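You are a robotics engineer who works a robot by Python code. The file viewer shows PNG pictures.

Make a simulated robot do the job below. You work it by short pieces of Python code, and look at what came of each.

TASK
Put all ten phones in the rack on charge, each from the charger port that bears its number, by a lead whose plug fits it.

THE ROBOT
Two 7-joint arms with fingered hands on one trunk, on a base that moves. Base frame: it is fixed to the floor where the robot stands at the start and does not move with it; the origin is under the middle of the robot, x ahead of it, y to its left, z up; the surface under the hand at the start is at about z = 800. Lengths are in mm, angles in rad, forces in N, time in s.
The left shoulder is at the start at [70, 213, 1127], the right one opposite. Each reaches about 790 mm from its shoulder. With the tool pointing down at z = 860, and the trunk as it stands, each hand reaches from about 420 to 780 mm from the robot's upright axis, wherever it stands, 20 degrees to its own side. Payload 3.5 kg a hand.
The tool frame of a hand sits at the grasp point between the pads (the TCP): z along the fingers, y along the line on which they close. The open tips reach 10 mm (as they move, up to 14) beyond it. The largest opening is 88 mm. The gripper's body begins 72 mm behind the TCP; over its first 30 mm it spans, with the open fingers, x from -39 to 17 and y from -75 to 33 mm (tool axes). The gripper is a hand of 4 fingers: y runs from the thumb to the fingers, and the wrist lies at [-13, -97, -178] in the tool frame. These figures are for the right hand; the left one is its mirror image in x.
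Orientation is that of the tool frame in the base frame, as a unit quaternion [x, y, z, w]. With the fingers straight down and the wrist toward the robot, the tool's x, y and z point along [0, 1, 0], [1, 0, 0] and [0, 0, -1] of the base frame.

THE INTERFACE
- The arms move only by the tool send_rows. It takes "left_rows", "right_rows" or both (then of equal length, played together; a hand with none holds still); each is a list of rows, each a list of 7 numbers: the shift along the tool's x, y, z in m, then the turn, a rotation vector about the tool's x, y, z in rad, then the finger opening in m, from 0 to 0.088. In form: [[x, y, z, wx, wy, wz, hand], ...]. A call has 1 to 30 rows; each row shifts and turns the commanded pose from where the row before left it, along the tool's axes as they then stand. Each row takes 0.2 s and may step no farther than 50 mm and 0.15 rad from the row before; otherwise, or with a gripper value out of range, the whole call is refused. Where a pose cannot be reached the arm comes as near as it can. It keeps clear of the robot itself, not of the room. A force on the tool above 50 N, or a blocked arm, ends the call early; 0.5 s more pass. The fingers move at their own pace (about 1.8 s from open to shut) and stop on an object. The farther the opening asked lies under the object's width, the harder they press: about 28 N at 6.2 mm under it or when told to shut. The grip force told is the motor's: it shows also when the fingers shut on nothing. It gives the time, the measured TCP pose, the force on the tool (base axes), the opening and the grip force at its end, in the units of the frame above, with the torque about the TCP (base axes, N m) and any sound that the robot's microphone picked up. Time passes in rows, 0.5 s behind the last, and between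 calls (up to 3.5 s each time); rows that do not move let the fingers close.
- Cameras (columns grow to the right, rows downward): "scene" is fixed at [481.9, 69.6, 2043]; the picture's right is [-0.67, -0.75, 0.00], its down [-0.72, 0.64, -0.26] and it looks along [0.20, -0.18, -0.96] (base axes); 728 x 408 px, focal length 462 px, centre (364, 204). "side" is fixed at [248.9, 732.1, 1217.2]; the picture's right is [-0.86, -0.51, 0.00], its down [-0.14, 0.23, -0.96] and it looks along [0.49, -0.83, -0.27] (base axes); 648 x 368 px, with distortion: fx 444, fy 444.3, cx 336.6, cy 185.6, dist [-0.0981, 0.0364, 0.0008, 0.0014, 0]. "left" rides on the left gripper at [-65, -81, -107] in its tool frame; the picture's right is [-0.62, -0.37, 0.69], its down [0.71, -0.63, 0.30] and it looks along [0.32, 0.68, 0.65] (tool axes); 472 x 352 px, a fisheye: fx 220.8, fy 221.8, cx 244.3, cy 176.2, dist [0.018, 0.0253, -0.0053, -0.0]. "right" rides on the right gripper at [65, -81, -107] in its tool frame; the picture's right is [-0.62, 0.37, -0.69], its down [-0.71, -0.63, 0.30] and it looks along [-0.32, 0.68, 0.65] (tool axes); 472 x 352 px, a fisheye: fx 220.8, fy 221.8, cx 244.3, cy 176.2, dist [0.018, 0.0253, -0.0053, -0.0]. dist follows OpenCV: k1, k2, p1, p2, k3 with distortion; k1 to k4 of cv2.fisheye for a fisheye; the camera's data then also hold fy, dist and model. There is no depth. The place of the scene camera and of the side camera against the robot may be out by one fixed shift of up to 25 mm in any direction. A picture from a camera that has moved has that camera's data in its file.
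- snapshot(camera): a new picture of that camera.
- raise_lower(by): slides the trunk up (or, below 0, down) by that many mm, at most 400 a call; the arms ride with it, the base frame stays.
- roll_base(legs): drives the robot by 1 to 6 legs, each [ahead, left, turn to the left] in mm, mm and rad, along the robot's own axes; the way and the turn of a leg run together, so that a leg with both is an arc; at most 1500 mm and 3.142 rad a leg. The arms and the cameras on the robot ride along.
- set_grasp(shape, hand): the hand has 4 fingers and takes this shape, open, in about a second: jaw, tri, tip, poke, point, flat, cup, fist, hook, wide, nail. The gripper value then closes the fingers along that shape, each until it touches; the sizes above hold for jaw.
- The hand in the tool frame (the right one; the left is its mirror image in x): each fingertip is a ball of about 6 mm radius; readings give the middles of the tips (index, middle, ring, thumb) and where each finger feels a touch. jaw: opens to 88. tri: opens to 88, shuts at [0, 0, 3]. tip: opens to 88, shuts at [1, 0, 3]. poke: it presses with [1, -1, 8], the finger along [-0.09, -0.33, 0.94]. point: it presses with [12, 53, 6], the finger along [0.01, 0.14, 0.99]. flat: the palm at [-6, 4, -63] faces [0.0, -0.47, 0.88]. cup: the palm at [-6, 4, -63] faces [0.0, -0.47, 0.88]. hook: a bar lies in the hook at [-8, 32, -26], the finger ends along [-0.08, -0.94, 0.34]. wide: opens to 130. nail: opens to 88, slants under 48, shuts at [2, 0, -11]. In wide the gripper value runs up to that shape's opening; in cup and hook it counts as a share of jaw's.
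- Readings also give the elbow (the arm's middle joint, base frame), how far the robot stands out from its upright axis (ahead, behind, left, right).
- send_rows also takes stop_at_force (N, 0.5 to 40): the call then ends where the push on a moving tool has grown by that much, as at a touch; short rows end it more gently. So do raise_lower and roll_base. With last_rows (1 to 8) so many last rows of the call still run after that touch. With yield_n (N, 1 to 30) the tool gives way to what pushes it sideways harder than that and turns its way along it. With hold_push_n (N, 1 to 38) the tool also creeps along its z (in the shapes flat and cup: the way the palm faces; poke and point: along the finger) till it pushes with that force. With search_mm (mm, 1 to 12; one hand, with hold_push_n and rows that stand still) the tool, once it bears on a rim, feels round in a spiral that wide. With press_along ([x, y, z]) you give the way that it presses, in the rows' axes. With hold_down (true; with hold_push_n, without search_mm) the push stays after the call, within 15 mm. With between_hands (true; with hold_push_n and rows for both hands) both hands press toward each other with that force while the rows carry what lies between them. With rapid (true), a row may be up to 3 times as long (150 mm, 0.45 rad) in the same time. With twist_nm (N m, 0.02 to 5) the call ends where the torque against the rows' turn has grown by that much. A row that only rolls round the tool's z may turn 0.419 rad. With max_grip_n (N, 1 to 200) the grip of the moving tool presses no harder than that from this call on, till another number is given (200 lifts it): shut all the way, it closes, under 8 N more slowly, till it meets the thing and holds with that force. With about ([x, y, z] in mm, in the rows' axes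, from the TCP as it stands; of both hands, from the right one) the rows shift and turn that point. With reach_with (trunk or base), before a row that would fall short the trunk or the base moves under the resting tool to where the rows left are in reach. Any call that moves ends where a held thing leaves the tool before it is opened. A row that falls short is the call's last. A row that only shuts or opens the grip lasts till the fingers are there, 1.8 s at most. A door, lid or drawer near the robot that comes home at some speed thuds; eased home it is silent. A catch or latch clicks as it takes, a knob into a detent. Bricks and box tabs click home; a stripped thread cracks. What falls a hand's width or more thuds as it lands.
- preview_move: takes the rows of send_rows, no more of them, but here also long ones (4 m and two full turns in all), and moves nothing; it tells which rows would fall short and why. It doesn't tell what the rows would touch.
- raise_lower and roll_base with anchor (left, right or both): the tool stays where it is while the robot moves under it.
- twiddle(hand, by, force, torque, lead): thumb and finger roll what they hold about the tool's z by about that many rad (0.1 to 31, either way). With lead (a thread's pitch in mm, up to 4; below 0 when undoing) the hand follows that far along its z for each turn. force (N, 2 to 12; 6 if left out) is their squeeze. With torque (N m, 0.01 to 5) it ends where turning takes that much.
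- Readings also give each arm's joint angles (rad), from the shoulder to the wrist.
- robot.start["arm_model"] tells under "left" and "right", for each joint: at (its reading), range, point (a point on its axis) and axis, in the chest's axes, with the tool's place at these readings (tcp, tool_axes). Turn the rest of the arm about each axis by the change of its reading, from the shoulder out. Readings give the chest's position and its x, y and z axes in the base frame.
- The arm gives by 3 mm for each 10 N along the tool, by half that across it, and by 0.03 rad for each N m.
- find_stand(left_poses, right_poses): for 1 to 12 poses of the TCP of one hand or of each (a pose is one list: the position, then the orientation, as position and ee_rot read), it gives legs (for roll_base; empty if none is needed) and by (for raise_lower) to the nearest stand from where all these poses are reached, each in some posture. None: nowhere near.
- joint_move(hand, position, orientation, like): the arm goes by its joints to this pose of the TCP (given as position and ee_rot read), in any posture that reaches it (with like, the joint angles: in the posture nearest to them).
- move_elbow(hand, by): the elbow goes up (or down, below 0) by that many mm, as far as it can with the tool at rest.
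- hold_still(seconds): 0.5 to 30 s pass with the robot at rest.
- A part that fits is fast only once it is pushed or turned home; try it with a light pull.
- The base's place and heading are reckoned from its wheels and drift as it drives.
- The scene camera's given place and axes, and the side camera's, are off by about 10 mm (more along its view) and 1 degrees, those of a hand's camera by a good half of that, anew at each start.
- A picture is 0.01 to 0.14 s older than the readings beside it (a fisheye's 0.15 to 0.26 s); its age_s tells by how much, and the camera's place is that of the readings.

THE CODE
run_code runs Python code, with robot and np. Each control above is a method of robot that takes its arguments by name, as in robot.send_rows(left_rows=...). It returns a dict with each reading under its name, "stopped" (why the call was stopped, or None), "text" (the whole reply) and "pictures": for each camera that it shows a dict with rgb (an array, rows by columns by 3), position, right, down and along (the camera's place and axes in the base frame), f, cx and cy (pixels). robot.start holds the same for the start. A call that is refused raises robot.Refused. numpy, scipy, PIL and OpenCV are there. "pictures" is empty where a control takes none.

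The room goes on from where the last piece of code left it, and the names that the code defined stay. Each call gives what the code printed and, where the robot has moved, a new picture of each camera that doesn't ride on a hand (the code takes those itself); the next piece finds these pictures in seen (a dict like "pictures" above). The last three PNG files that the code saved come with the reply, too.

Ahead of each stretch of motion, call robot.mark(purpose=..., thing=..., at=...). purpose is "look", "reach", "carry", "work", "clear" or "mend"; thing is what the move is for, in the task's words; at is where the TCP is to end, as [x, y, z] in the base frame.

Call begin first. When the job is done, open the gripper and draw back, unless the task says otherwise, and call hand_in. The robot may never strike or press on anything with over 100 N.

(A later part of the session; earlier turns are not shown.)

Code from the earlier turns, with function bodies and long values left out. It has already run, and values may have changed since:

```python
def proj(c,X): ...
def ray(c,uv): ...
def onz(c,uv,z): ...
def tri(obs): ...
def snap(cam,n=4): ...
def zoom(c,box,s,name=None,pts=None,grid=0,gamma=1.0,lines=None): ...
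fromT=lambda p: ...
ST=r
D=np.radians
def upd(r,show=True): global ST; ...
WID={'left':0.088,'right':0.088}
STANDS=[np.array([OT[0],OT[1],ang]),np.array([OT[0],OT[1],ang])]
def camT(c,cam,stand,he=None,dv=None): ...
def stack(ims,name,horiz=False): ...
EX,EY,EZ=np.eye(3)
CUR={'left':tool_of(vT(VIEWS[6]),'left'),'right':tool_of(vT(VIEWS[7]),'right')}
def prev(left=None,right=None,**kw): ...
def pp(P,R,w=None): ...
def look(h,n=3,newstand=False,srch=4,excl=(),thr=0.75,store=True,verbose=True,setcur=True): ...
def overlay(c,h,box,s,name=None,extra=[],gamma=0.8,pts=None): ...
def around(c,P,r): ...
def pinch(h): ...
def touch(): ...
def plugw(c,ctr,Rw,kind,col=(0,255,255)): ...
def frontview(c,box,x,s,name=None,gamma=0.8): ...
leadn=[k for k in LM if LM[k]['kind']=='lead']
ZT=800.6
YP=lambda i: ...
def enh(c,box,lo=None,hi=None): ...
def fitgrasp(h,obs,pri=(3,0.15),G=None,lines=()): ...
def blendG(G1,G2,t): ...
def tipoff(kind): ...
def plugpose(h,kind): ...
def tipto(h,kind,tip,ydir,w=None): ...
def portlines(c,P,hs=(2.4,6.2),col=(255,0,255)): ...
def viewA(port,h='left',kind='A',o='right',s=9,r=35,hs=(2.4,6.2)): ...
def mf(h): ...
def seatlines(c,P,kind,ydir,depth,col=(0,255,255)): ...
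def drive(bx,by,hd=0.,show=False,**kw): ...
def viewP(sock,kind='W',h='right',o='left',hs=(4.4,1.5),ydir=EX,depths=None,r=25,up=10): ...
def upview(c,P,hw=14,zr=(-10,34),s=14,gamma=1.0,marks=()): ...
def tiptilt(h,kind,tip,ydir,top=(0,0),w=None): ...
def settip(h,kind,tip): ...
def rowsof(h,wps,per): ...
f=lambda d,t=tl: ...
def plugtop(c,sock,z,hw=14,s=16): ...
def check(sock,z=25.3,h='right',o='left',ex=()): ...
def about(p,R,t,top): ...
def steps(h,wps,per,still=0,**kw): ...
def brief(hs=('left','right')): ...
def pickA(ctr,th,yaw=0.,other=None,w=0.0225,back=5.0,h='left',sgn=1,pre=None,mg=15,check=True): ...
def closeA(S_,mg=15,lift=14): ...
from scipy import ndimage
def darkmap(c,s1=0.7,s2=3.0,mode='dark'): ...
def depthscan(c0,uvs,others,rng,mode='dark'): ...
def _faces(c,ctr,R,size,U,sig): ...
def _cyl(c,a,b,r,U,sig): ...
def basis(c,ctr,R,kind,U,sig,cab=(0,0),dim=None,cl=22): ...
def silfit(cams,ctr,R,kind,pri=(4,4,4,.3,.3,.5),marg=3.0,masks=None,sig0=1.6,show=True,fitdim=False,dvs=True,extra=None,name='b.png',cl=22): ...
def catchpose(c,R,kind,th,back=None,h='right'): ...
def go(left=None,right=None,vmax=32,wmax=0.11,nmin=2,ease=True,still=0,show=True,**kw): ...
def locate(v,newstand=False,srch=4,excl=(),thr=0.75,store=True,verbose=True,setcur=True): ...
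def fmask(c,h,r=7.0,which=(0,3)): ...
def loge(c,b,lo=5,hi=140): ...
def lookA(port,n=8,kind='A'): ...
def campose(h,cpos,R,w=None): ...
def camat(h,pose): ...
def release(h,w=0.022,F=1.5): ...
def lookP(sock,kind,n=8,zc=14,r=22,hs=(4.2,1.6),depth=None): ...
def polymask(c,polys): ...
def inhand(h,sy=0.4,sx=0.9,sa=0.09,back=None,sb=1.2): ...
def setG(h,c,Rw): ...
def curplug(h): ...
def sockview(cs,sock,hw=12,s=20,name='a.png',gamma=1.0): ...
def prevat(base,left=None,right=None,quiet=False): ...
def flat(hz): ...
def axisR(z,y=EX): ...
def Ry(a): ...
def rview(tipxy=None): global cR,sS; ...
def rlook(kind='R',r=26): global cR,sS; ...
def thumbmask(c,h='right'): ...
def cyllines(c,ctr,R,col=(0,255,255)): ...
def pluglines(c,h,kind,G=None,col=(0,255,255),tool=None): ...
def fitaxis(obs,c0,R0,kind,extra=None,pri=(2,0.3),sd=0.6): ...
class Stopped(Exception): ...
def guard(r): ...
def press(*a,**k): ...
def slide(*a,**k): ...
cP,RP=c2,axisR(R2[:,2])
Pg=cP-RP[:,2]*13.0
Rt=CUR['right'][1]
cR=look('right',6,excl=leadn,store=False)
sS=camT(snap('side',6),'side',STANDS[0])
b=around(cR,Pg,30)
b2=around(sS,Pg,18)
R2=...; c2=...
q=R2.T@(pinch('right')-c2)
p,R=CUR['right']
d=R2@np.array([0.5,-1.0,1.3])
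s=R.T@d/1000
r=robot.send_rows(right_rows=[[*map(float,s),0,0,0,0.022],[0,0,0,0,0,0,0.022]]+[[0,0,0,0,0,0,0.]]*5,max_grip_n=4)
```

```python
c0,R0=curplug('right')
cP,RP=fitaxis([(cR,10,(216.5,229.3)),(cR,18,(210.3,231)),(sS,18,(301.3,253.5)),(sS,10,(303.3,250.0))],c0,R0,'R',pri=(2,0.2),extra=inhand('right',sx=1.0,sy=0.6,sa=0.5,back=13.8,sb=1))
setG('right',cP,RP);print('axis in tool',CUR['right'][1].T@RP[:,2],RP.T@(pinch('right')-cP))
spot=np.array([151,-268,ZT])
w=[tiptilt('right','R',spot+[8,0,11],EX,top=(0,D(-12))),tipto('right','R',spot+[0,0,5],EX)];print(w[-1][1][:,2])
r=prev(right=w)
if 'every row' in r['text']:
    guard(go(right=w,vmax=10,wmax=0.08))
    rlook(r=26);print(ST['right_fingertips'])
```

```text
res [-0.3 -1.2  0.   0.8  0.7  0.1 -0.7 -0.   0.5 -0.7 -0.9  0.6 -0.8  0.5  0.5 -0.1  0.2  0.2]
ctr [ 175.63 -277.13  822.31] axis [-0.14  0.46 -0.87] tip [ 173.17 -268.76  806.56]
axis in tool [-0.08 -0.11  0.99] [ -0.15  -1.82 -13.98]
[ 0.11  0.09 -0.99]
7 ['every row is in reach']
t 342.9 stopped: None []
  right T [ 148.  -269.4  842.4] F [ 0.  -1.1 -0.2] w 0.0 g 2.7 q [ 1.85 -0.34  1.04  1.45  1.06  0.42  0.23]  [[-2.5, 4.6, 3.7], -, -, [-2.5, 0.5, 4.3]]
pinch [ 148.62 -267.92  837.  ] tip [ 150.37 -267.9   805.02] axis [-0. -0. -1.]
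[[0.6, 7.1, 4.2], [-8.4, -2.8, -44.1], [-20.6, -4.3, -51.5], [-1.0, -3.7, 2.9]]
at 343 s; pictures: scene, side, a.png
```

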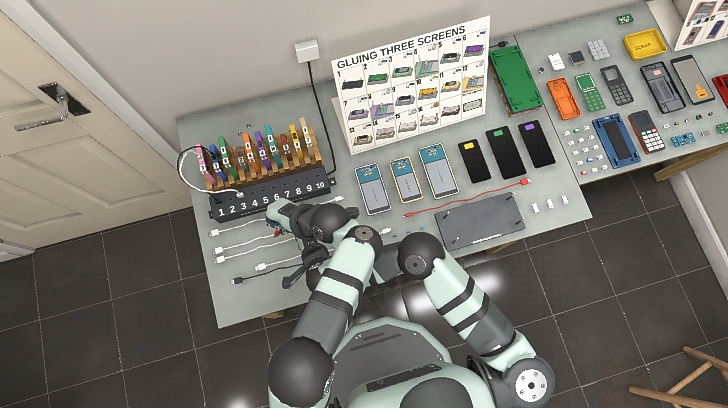

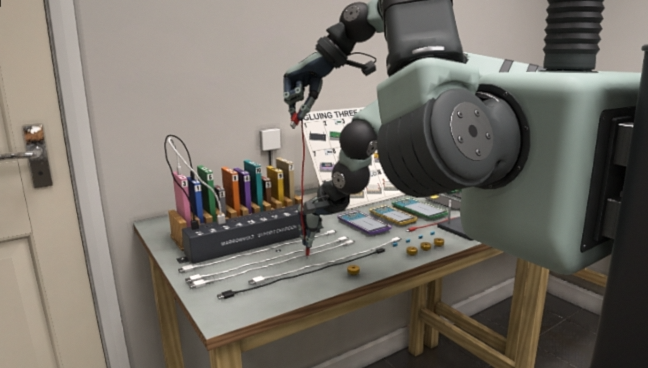

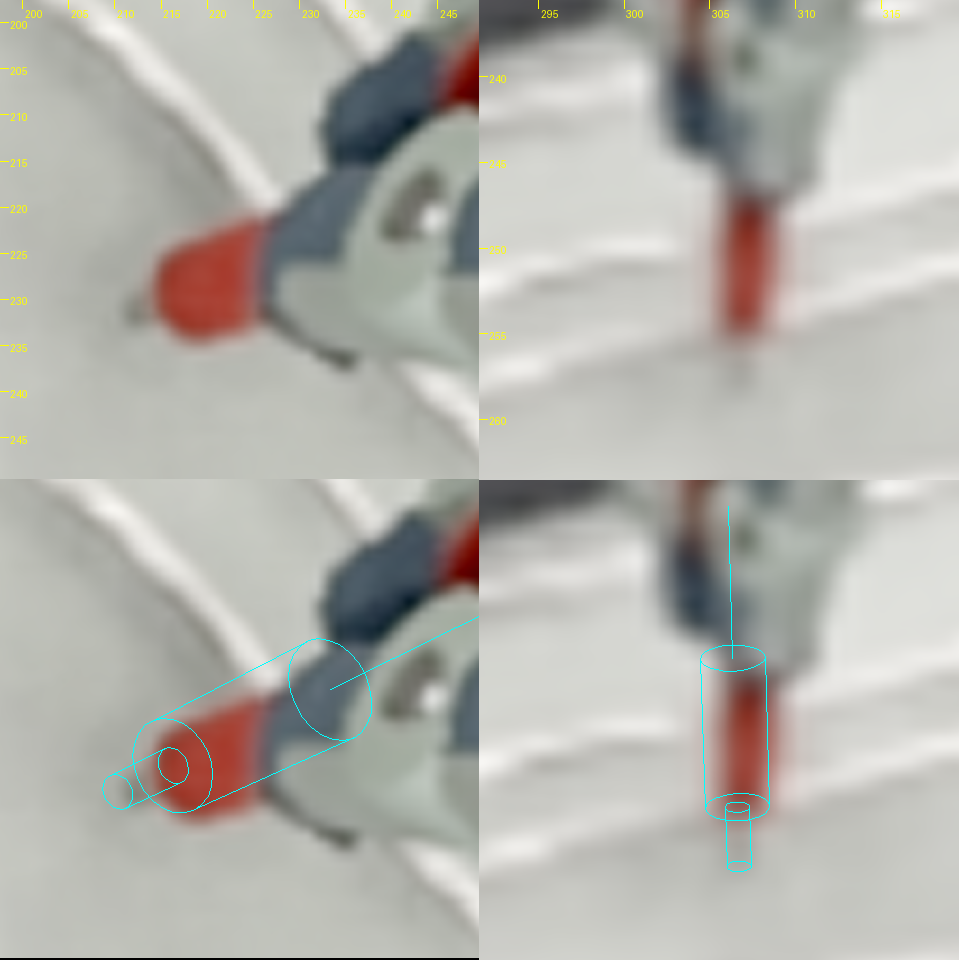

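```python
c0,R0=curplug('right')
cP,RP=fitaxis([(cR,10,(218.3,229.3)),(cR,18,(212,231.3)),(sS,18,(306.5,258.6)),(sS,10,(306.9,255.2)),(sS,-4,(307.4,248))],c0,R0,'R',pri=(2,0.2),extra=inhand('right',sx=3.0,sy=0.6,sa=0.5,back=13.8,sb=1))
setG('right',cP,RP);print('axis in tool',CUR['right'][1].T@RP[:,2],RP.T@(pinch('right')-cP))
tip=cP+RP[:,2]*18
try:
    r=press('right',3,n=5,max_grip_n=3);print(ST['right_fingertips'])
    g=CUR['right'][0]+CUR['right'][1]@np.array([-1.0,1.5,3]);d=np.r_[tip[:2]-g[:2],0];print(d)
    r=slide('right',6,d,n=2,still=2);print(ST['right_fingertips'])
    r=press('right',13,n=6);print(ST['right_fingertips'])
except Stopped as e: print('LOST',e)
rlook(r=26)
```

```text
res [-0.4 -0.5 -0.3  0.3  0.7 -1.1  0.1 -1.2 -0.5  0.7  0.5 -1.  -0.3 -0.1  0.2  0.8  0.2 -0.1  0.2 -0.3]
ctr [ 151.48 -269.86  822.39] axis [ 0.01  0.04 -1.  ] tip [ 151.75 -269.22  804.41]
axis in tool [-0.05 -0.09  0.99] [  2.45  -2.64 -14.57]
t 344.0 stopped: None []
  right T [ 149.  -268.8  838.8] F [-0.2  0.2  0.8] w 0.0 g 3.0 q [ 1.84 -0.34  1.03  1.44  1.06  0.42  0.23]  [[-1.7, 4.2, 4.1], -, -, [-2.8, -0.5, 4.5]]
moved [ 0.94  0.58 -3.6 ] meanF [-0.17  0.18  0.85] right_touch: [[-1.7, 4.2, 4.1], -, -, [-2.8, -0.5, 4.5]]
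[[1.1, 5.5, 4.6], [-8.4, -2.8, -44.1], [-20.6, -4.3, -51.5], [-1.0, -3.7, 2.9]]
[ 0.05 -0.89  0.  ]
t 345.2 stopped: None []
  right T [ 148.1 -269.6  833.6] F [-0.3  0.   1.4] w 0.0 g 3.0 q [ 1.83 -0.34  1.02  1.44  1.05  0.43  0.23] 
moved [-0.85 -0.76 -5.2 ] meanF [-0.27  0.02  1.39]
[[1.6, 4.1, 3.7], [-8.4, -2.8, -44.1], [-20.6, -4.3, -51.5], [0.5, -2.0, 3.2]]
t 347.0 stopped: None []
  right T [ 148.2 -268.4  816. ] F [0.  0.  1.6] w 0.0 g 2.7 q [ 1.79 -0.36  0.98  1.41  1.02  0.46  0.23] 
moved [  0.09   1.16 -17.6 ] meanF [0.   0.01 1.58] None
[[1.3, 3.0, 3.2], [-8.1, -2.6, -45.4], [-20.6, -4.3, -51.5], [0.5, -2.0, 3.2]]
pinch [ 148.67 -268.76  810.29] tip [ 151.8  -270.15  777.69] axis [ 0.01  0.03 -1.  ]
at 350 s; pictures: scene, side, a.png
```

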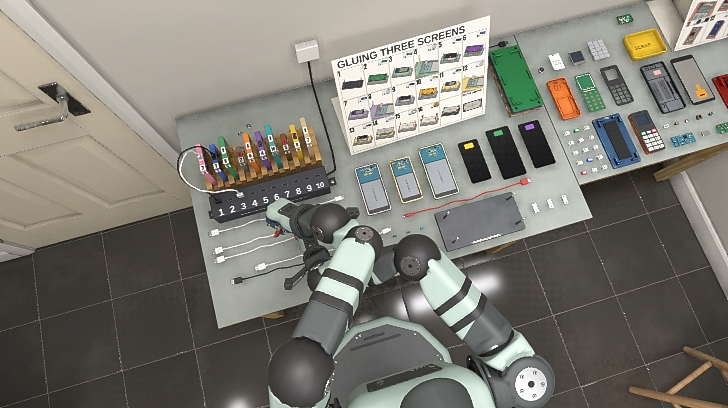

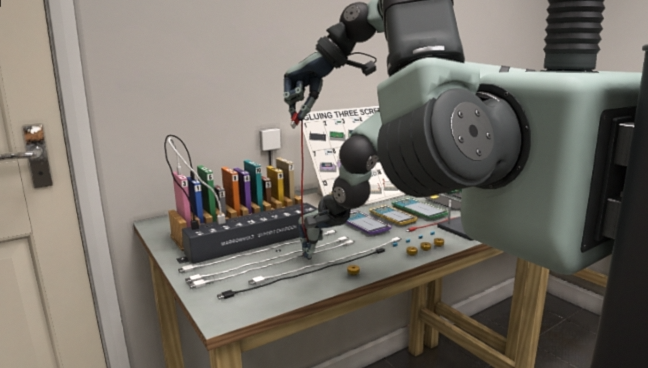

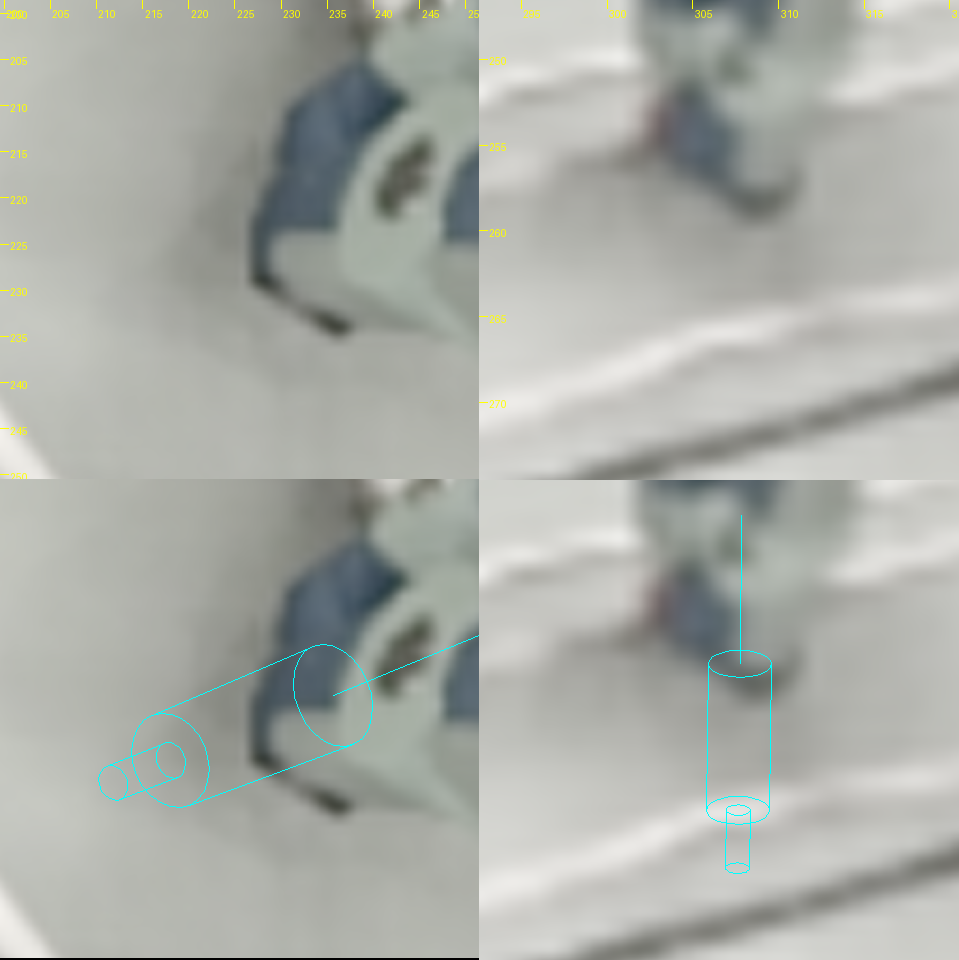

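```python
cL=look('left',6,excl=leadn,store=False,verbose=False);sC=camT(snap('scene',6),'scene',STANDS[0])
stack([zoom(loge(cR,0,8,220),(170,60,400,290),3.0,grid=20,gamma=1.2),zoom(sS,(285,195,345,275),8.6,grid=10)],'a.png',True)
stack([zoom(cL,(340,100,472,200),6,grid=20),zoom(sC,(270,215,350,275),10,grid=10)],'b.png',True)
```

```text
at 354 s; pictures: a.png, b.png
```

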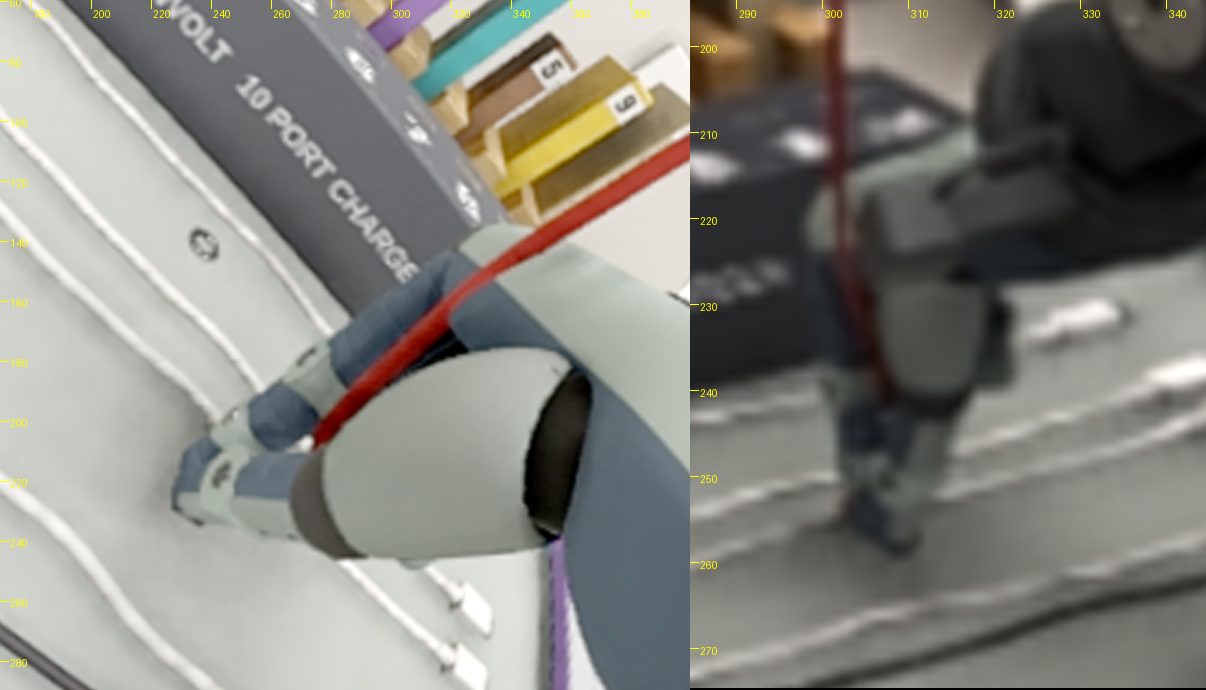

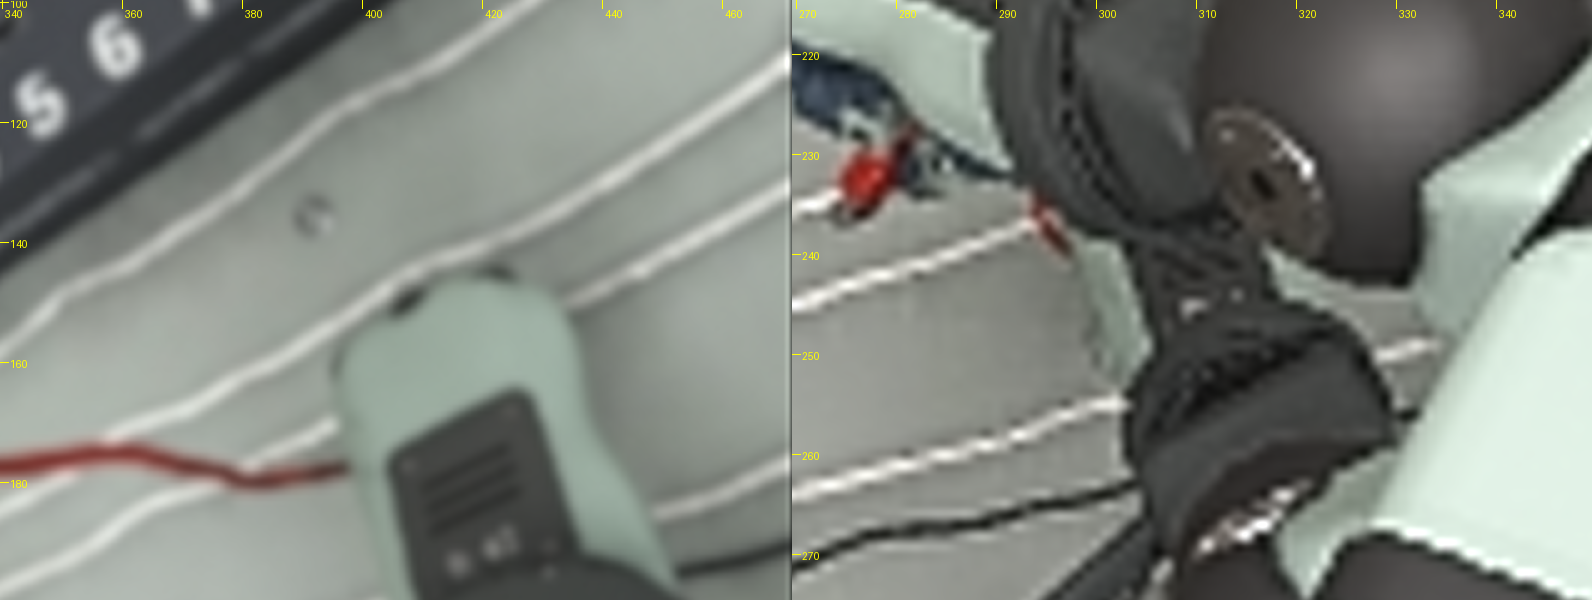

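```python
robot.mark(purpose='mend',thing='round plug of the red lead, slipped out of the pinch',at=fromT([150,-290,850]).tolist())
p,R=CUR['right']
go(right=[(p+[0,0,6],R,0.02),(p+[3,0,30],R,0.036)],vmax=5,still=1,ease=False);touch()
cR=look('right',5,excl=leadn,store=False);sS=camT(snap('side',5),'side',STANDS[0])
stack([zoom(loge(cR,0,8,220),(170,60,400,290),3.0,grid=20,gamma=1.2),zoom(sS,(285,195,345,275),8.6,grid=10)],'a.png',True)
```

```text
t 355.9 stopped: None []
  right T [ 150.7 -270.7  844.9] F [-0.4  0.  -0.1] w 32.1 g 0.1 q [ 1.81 -0.3   1.09  1.43  1.1   0.46  0.18] 
['left_touch: [[-0.3, 4.6, 3.2], -, -, [0.3, -4.7, 0.8]]']
right n 16 inl 16 med 0.18 dv [-0.22  2.12 -0.55] [-0.76  0.24 -0.29] sd [0.32 0.39 0.37]
  pinch at [ 152.12 -269.65  839.87] was [ 151.67 -268.76  840.29] dR [-1.54  0.44 -0.03]
at 356 s; pictures: scene, side, a.png
```

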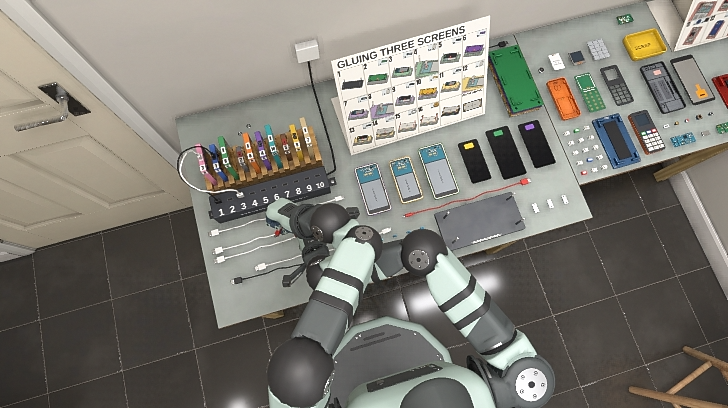

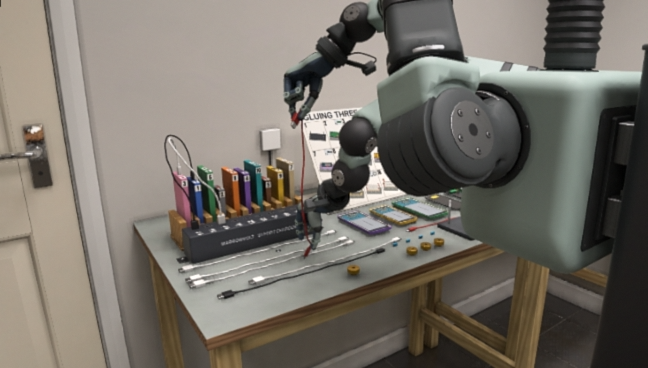

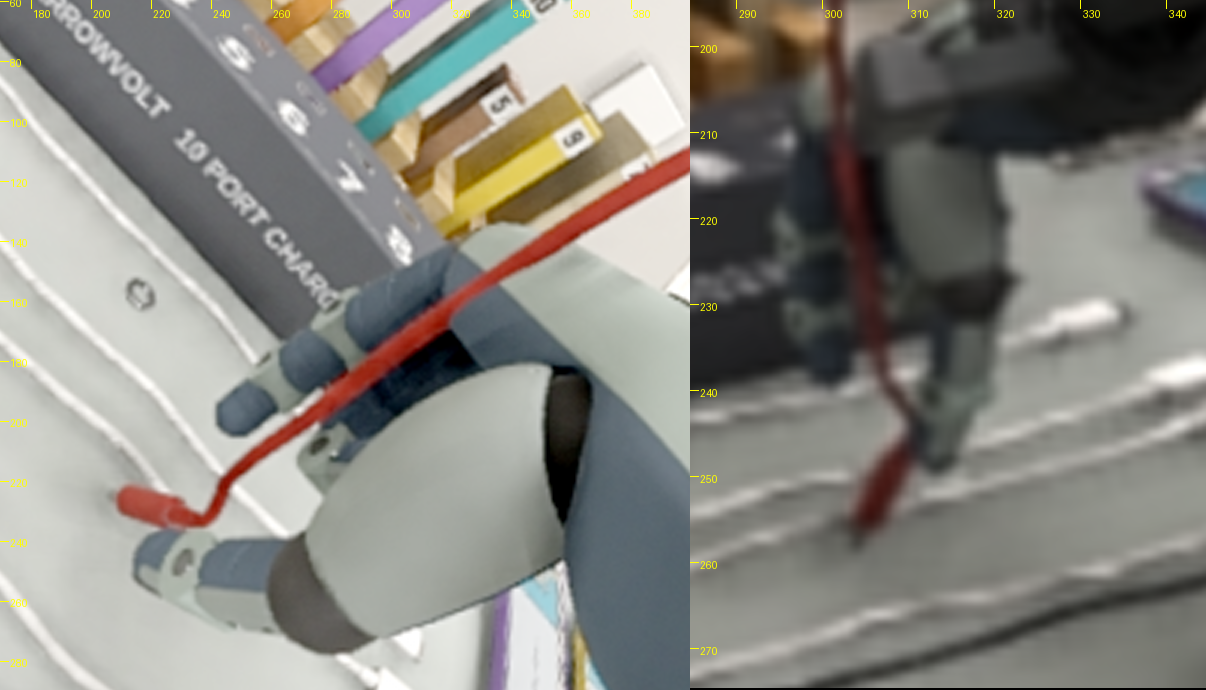

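```python
import inspect
cR=look('right',8,excl=leadn,store=False,verbose=False)
sS=camT(snap('side',8),'side',STANDS[0]);sC=camT(snap('scene',8),'scene',STANDS[0])
from PIL import Image
cL=look('left',6,excl=leadn,store=False,verbose=False)
Image.fromarray(np.clip(cR['rgb'],0,255).astype(np.uint8)).resize((1416,1056),Image.BICUBIC).save('a.png')
Image.fromarray(np.clip(sS['rgb'],0,255).astype(np.uint8)).resize((1296,736),Image.BICUBIC).save('b.png')
Image.fromarray(np.clip(sC['rgb'],0,255).astype(np.uint8)).resize((1456,816),Image.BICUBIC).save('c.png')
print(pinch('right'),pinch('left'),CUR['right'][1],ST['right_fingertips'])
```

```text
[ 152.19 -269.69  839.84] [ 130.02 -242.21 1106.08] [[-0.04  0.99  0.1 ]
 [ 1.    0.03  0.08]
 [ 0.08  0.11 -0.99]] [[0.5, 23.2, 3.9], [-7.5, -3.2, -39.7], [-21.3, -6.0, -47.3], [-0.2, -24.2, 3.6]]
at 356 s; pictures: a.png, b.png, c.png
```

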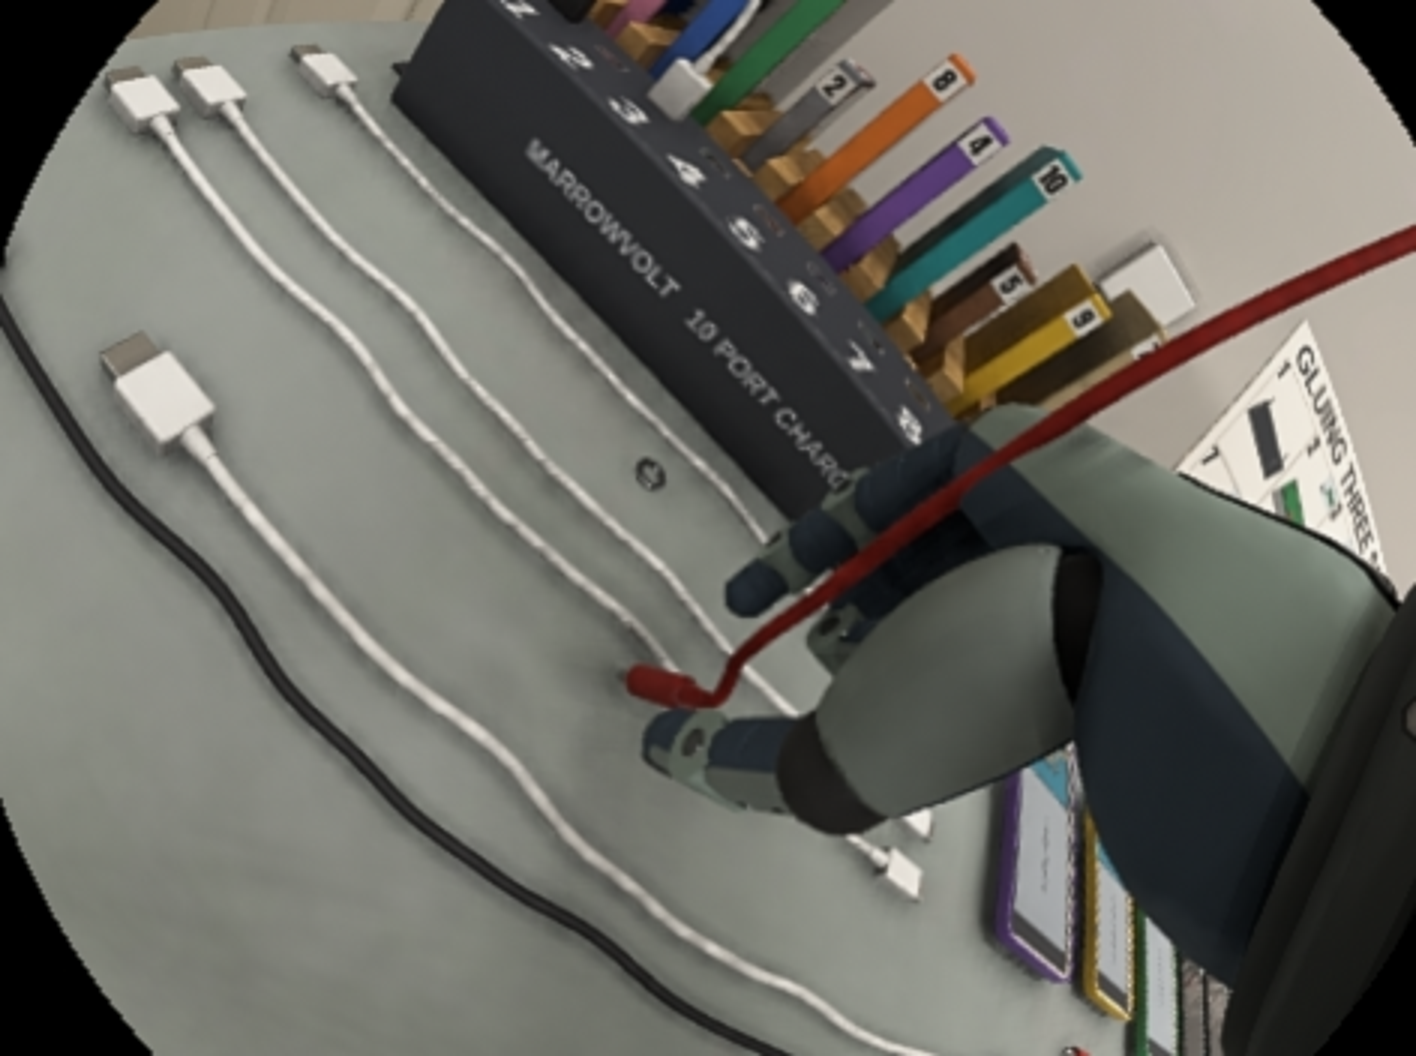

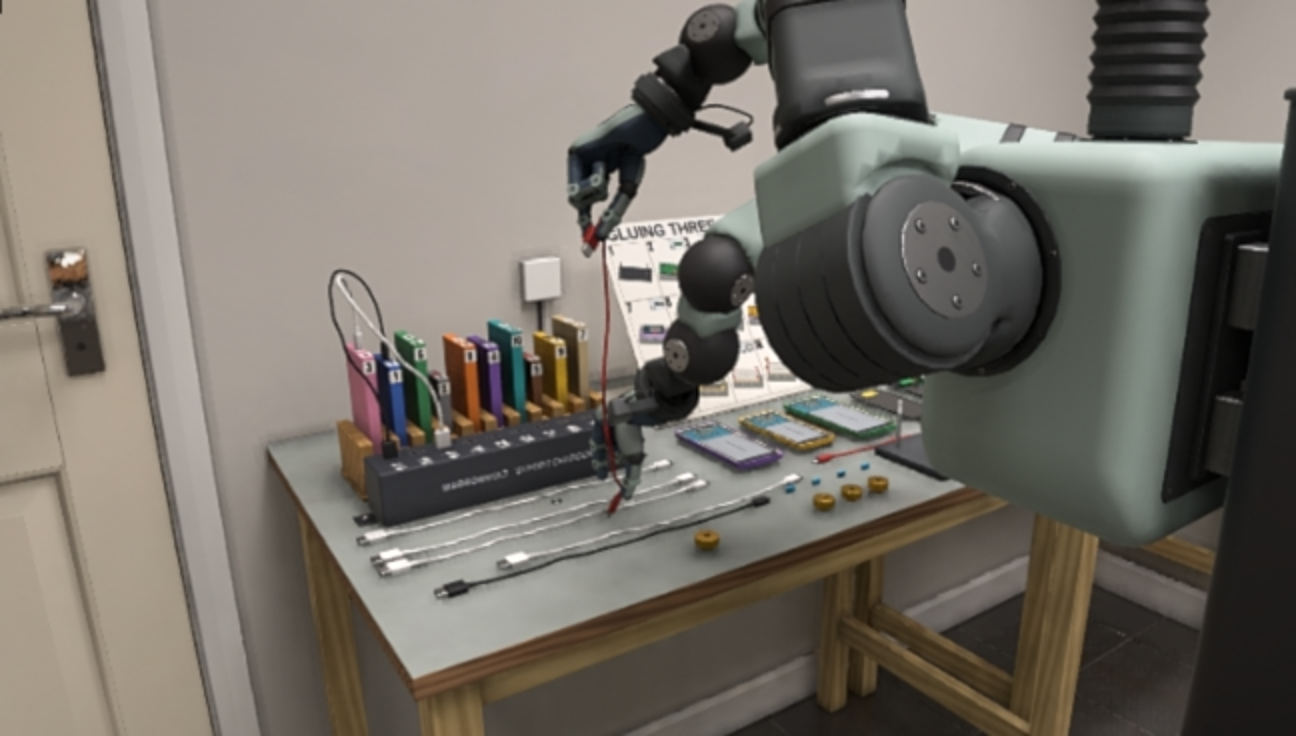

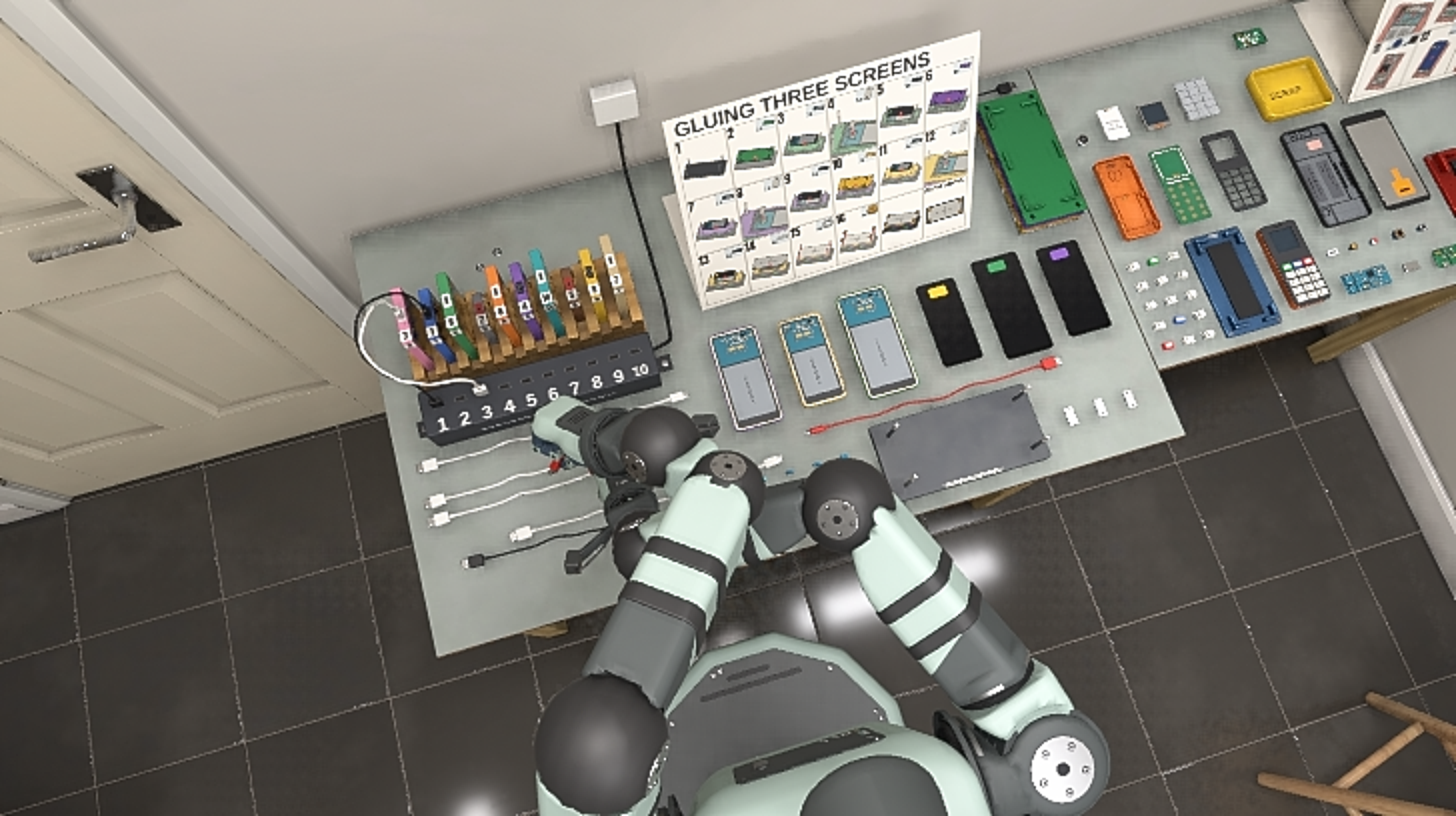

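```python
X,res=tri([(cR,(217.7,228.3)),(sS,(307,251))]);print(X,res)
tipT=onz(cR,(207,225.5),801.5);print(tipT)
ims=[]
for c,r in((cR,26),(sS,14),(cL,16)):
    b=around(c,X,r);ims.append(zoom(enh(c,b),b,240/r,grid=5))
    print(proj(c,X))
stack(ims,'a.png',True)
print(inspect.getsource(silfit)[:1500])
```

```text
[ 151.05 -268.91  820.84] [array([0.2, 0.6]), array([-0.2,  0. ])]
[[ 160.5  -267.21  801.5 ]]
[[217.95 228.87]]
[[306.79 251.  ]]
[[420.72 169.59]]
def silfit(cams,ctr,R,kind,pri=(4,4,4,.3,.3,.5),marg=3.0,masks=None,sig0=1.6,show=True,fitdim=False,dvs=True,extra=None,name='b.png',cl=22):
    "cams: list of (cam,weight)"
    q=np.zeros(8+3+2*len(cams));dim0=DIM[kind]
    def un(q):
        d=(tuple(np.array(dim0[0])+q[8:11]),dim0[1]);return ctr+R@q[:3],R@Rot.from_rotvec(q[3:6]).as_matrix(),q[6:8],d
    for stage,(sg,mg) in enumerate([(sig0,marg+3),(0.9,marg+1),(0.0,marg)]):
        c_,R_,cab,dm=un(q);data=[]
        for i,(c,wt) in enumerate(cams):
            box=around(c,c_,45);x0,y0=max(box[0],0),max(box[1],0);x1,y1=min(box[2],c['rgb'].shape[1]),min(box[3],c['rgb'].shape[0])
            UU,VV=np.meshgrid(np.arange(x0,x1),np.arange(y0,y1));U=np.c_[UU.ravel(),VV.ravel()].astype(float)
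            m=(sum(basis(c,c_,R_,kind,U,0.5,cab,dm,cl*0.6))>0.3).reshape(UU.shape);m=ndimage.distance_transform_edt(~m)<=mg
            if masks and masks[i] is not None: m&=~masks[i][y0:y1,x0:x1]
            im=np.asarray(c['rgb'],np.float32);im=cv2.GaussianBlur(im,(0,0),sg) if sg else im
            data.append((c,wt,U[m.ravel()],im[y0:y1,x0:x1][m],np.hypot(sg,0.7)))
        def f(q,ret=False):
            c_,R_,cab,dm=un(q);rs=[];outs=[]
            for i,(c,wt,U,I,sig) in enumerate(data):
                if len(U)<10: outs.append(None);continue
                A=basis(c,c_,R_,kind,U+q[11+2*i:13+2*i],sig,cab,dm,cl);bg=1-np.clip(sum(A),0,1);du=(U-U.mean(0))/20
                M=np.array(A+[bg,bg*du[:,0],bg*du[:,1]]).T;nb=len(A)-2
at 356 s; pictures: a.png
```

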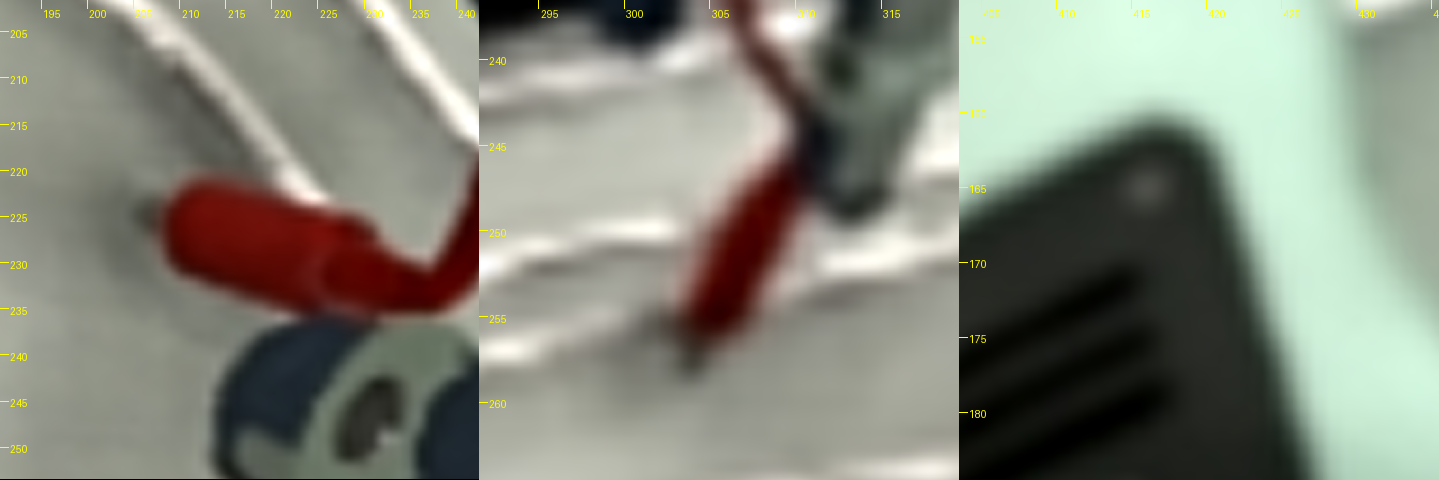

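```python
obs=[(cR,18,(205.6,224.6)),(cR,10,(211.6,226.0)),(cR,-10,(226.8,229.8)),(sS,18,(303.6,258.2)),(sS,10,(305.0,255)),(sS,-10,(308.8,247.2))]
c0,R0=fitaxis(obs,np.array([152,-268,819.]),axisR([0.2,0.4,-0.9]),'R',pri=(8,0.5))
c1,R1=silfit([(cR,1.0),(sS,1.0)],c0,R0,'R',masks=[fmask(cR,'right',8),fmask(sS,'right',8)],cl=9)
print(c1+R1[:,2]*18)
```

```text
res [ 0.3  0.1 -0.6  0.1  0.4  0.2  0.1 -0.6 -0.1 -0.1 -0.9  0.7  0.2 -0.2 -0.  -0.3 -0.3]
ctr [ 153.63 -269.89  818.93] axis [ 0.33  0.24 -0.91] tip [ 159.6 -265.6  802.5]
ctr [ 153.4  -270.75  819.26] axis [ 0.31  0.34 -0.89] width dir [ 0.95 -0.12  0.29] 
 q [-0.75 -0.01 -0.59] [1.21 5.82 0.01] sd [0.53 0.41 0.86] [ 1.52  1.05 27.21] dim [ 7.9  7.9 20. ] px [-0.01  0.02 -0.05 -0.06] cost 98.5
[ 159.05 -264.67  803.29]
at 356 s; pictures: b.png
```

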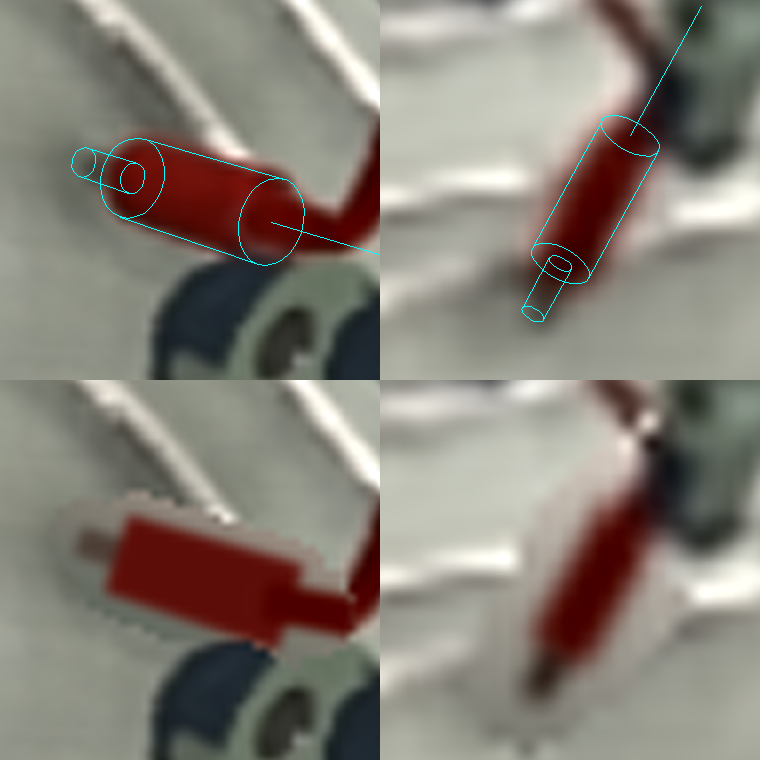

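```python
def redmask(c):
    a=np.asarray(c['rgb'],np.float32);return (a[...,0]-0.5*(a[...,1]+a[...,2]))
rS=redmask(sS);rR=redmask(cR)
cordS=[]
for v in range(125,245,3):
    row=rS[v,296:313];w=np.clip(row-row.max()*0.5,0,None)
    cordS.append((296+(w*np.arange(17)).sum()/w.sum(),v,row.max()))
cordS=np.array(cordS);print(cordS[::3].round(1))
from scipy.interpolate import interp1d
fu=interp1d(cordS[:,1],ndimage.uniform_filter1d(cordS[:,0],3),fill_value='extrapolate')
out=[]
for u in [242,246,252,260,272,290,310,330,360,400,440,468]:
    v0=int(np.interp(u,[240,246,270,320,365,420,472],[230,220,199,163,132,102,80]));col=rR[v0-10:v0+10,u];w=np.clip(col-col.max()*0.5,0,None);v=v0-10+(w*np.arange(20)).sum()/w.sum()
    d=ray(cR,(u,v))[0];ts=np.arange(60,260,0.25);P=cR['position']+ts[:,None]*d;q=proj(sS,P);e=np.abs(q[:,0]-fu(q[:,1]));i=e.argmin()
    p,R=CUR['right'];print(u,round(v,1),P[i].round(1),'tool',(R.T@(P[i]-p)).round(1),round(e[i],2))
```

```text
[[300.7 125.   23.6]
 [301.9 134.   31.7]
 [302.6 143.   34.5]
 [303.3 152.   38.9]
 [303.3 161.   39.4]
 [302.6 170.   44.3]
 [301.8 179.   45.1]
 [301.3 188.   51. ]
 [298.  197.   63.2]
 [301.9 206.   27.7]
 [302.9 215.   47.7]
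 [304.6 224.   27.8]
 [306.1 233.   27.9]
 [309.1 242.   14.7]]
242 227.6 [ 170.2 -287.9  818.1] tool [-20.6  14.3  25.8] 0.0
246 219.5 [ 147.2 -269.1  852.1] tool [ 1.7 -4.3 -8.8] 0.0
252 213.3 [ 145.4 -266.   861.1] tool [  5.6  -5.  -17.7] 0.0
260 207.3 [ 147.1 -265.6  867.2] tool [  6.3  -2.7 -23.5] 0.0
272 198.9 [ 148.9 -265.3  876. ] tool [  7.3   0.  -32. ] 0.0
290 185.0 [ 148.3 -262.6  890.6] tool [ 11.1   1.1 -46.4] 0.0
310 169.7 [ 150.6 -261.7  903.3] tool [ 12.9   4.8 -58.6] 0.0
330 154.1 [ 145.2 -257.2  917.7] tool [ 18.6   1.1 -73.1] 0.0
360 134.4 [ 196.1 -279.3  927.3] tool [ -4.8  52.  -79.1] 0.0
400 112.2 [ 156.7 -262.3  952.8] tool [  15.7   16.1 -107.1] 0.01
440 92.3 [ 155.5 -263.6  973. ] tool [  16.    17.  -127.4] 0.0
468 80.3 [ 156.7 -266.4  988.2] tool [  14.4   19.8 -142.5] 0.0
at 356 s; pictures: none, as the robot has not moved
```

```python
cP=(c0+c1)/2;ax=(R0[:,2]+R1[:,2]);ax/=np.linalg.norm(ax)
Rp_=axisR(ax,EX);P,Rt=catchpose(cP,Rp_,'R',D(93),back=6.3)
print(P,Rt)
robot.mark(purpose='mend',thing='red lead, round plug',at=fromT(P).tolist())
wp=[pp(P-1.0*ax,Rt,0.030)]
r=prev(right=wp,vmax=8,wmax=0.06)
if 'every row' in r['text']:
    go(right=wp,vmax=8,wmax=0.06,still=2,max_grip_n=6)
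    cR=look('right',8,excl=leadn,store=False,verbose=False);sS=camT(snap('side',8),'side',STANDS[0])
    ims=[]
    for c,r_ in((cR,30),(sS,16)):
        b=around(c,cP,r_);ims.append(stack([zoom(enh(c,b),b,240/r_,grid=5),zoom(enh(c,b),b,240/r_,lines=plugw(c,cP,Rp_,'R'))],None))
    stack(ims,'a.png',True);print(pinch('right'))
```

```text
[ 151.48 -272.14  824.77] [[ 0.02  0.95  0.32]
 [ 0.97 -0.1   0.24]
 [ 0.26  0.31 -0.92]]
7 ['every row is in reach']
t 357.7 stopped: None []
  right T [ 150.  -272.5  831. ] F [-0.  -0.1  0.3] w 29.9 g 0.0 q [ 1.68 -0.29  1.06  1.54  1.18  0.87  0.48] 
[ 151.84 -271.38  826.19]
at 358 s; pictures: scene, side, a.png
```

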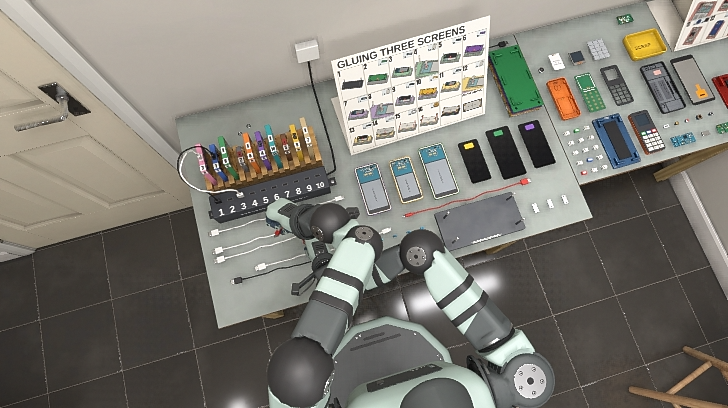

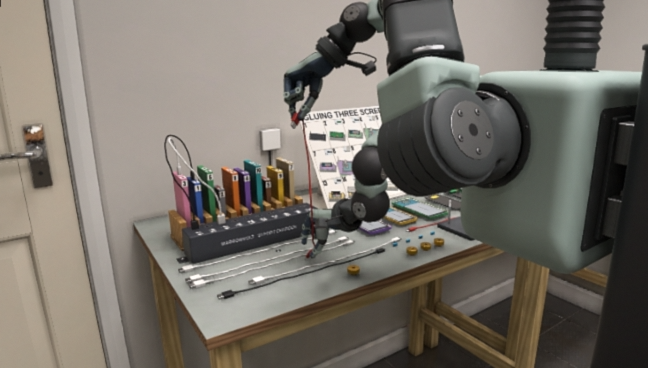

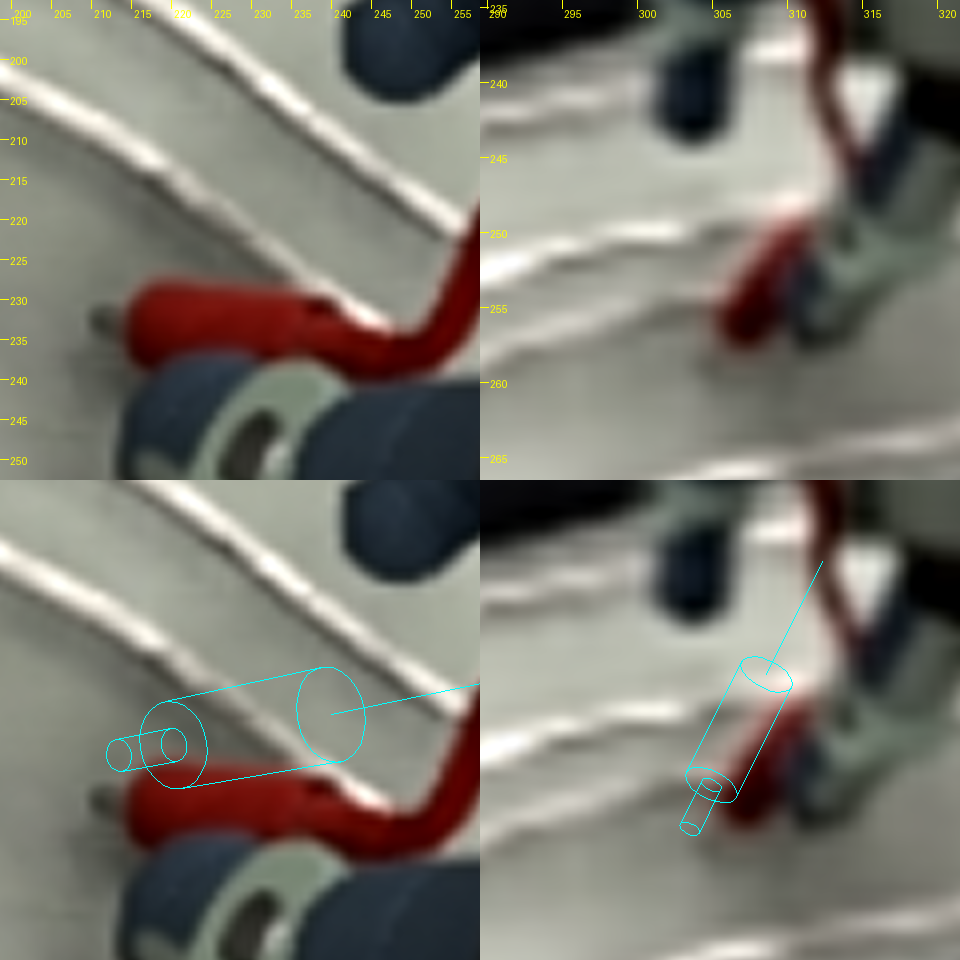

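```python
ontab=lambda c,R:[((c+R[:,2]*18)[2]-801.8)/1.0]
obs=[(cR,18,(211.2,232.8)),(cR,10,(217.8,233.3)),(cR,-10,(237.5,235.2)),(sS,10,(307.0,255.6)),(sS,-10,(311.8,249.8))]
c0,R0=fitaxis(obs,np.array([149,-272,816.]),axisR([0.45,0.35,-0.8]),'R',pri=(8,0.5),extra=ontab)
c1,R1=silfit([(cR,1.0),(sS,1.0)],c0,R0,'R',masks=[fmask(cR,'right',7.5),fmask(sS,'right',8)],cl=9,extra=ontab)
p,R=CUR['right']
for c_,R_ in((c0,R0),(c1,R1)): print(c_+R_[:,2]*18,'tool',R.T@(c_-p),R.T@R_[:,2])
print(ST['right_fingertips'],touch('right') if 'touch' in globals() else '')
```

```text
res [ 0.  -0.1  0.3  0.2  0.1 -0.  -0.5  1.4 -0.5  0.3 -0.5  0.1  0.2  0.  -0.   0.6]
ctr [ 145.38 -271.18  817.29] axis [ 0.45  0.34 -0.82] tip [ 153.45 -264.98  802.44]
ctr [ 145.9  -271.24  816.26] axis [ 0.46  0.34 -0.82] width dir [ 0.89 -0.19  0.43] 
 q [-0.46  0.05  1.06] [-1.07  0.13  0.  ] sd [0.61 0.51 0.87] [ 0.87  1.14 25.33] dim [ 7.9  7.9 20. ] px [-0.01  0.01 -0.02 -0.06] cost 117.5
[ 153.45 -264.98  802.44] tool [-2.23 -9.58  9.9 ] [0.13 0.13 0.98]
[ 154.27 -265.07  801.56] tool [-2.55 -9.4  11.  ] [0.13 0.15 0.98]
Traceback (most recent call last):
  File "code182", line 7, in <module>
    print(ST['right_fingertips'],touch('right') if 'touch' in globals() else '')
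                                 ~~~~~^^^^^^^^^
TypeError: touch() takes 0 positional arguments but 1 was given
at 358 s; pictures: b.png
```

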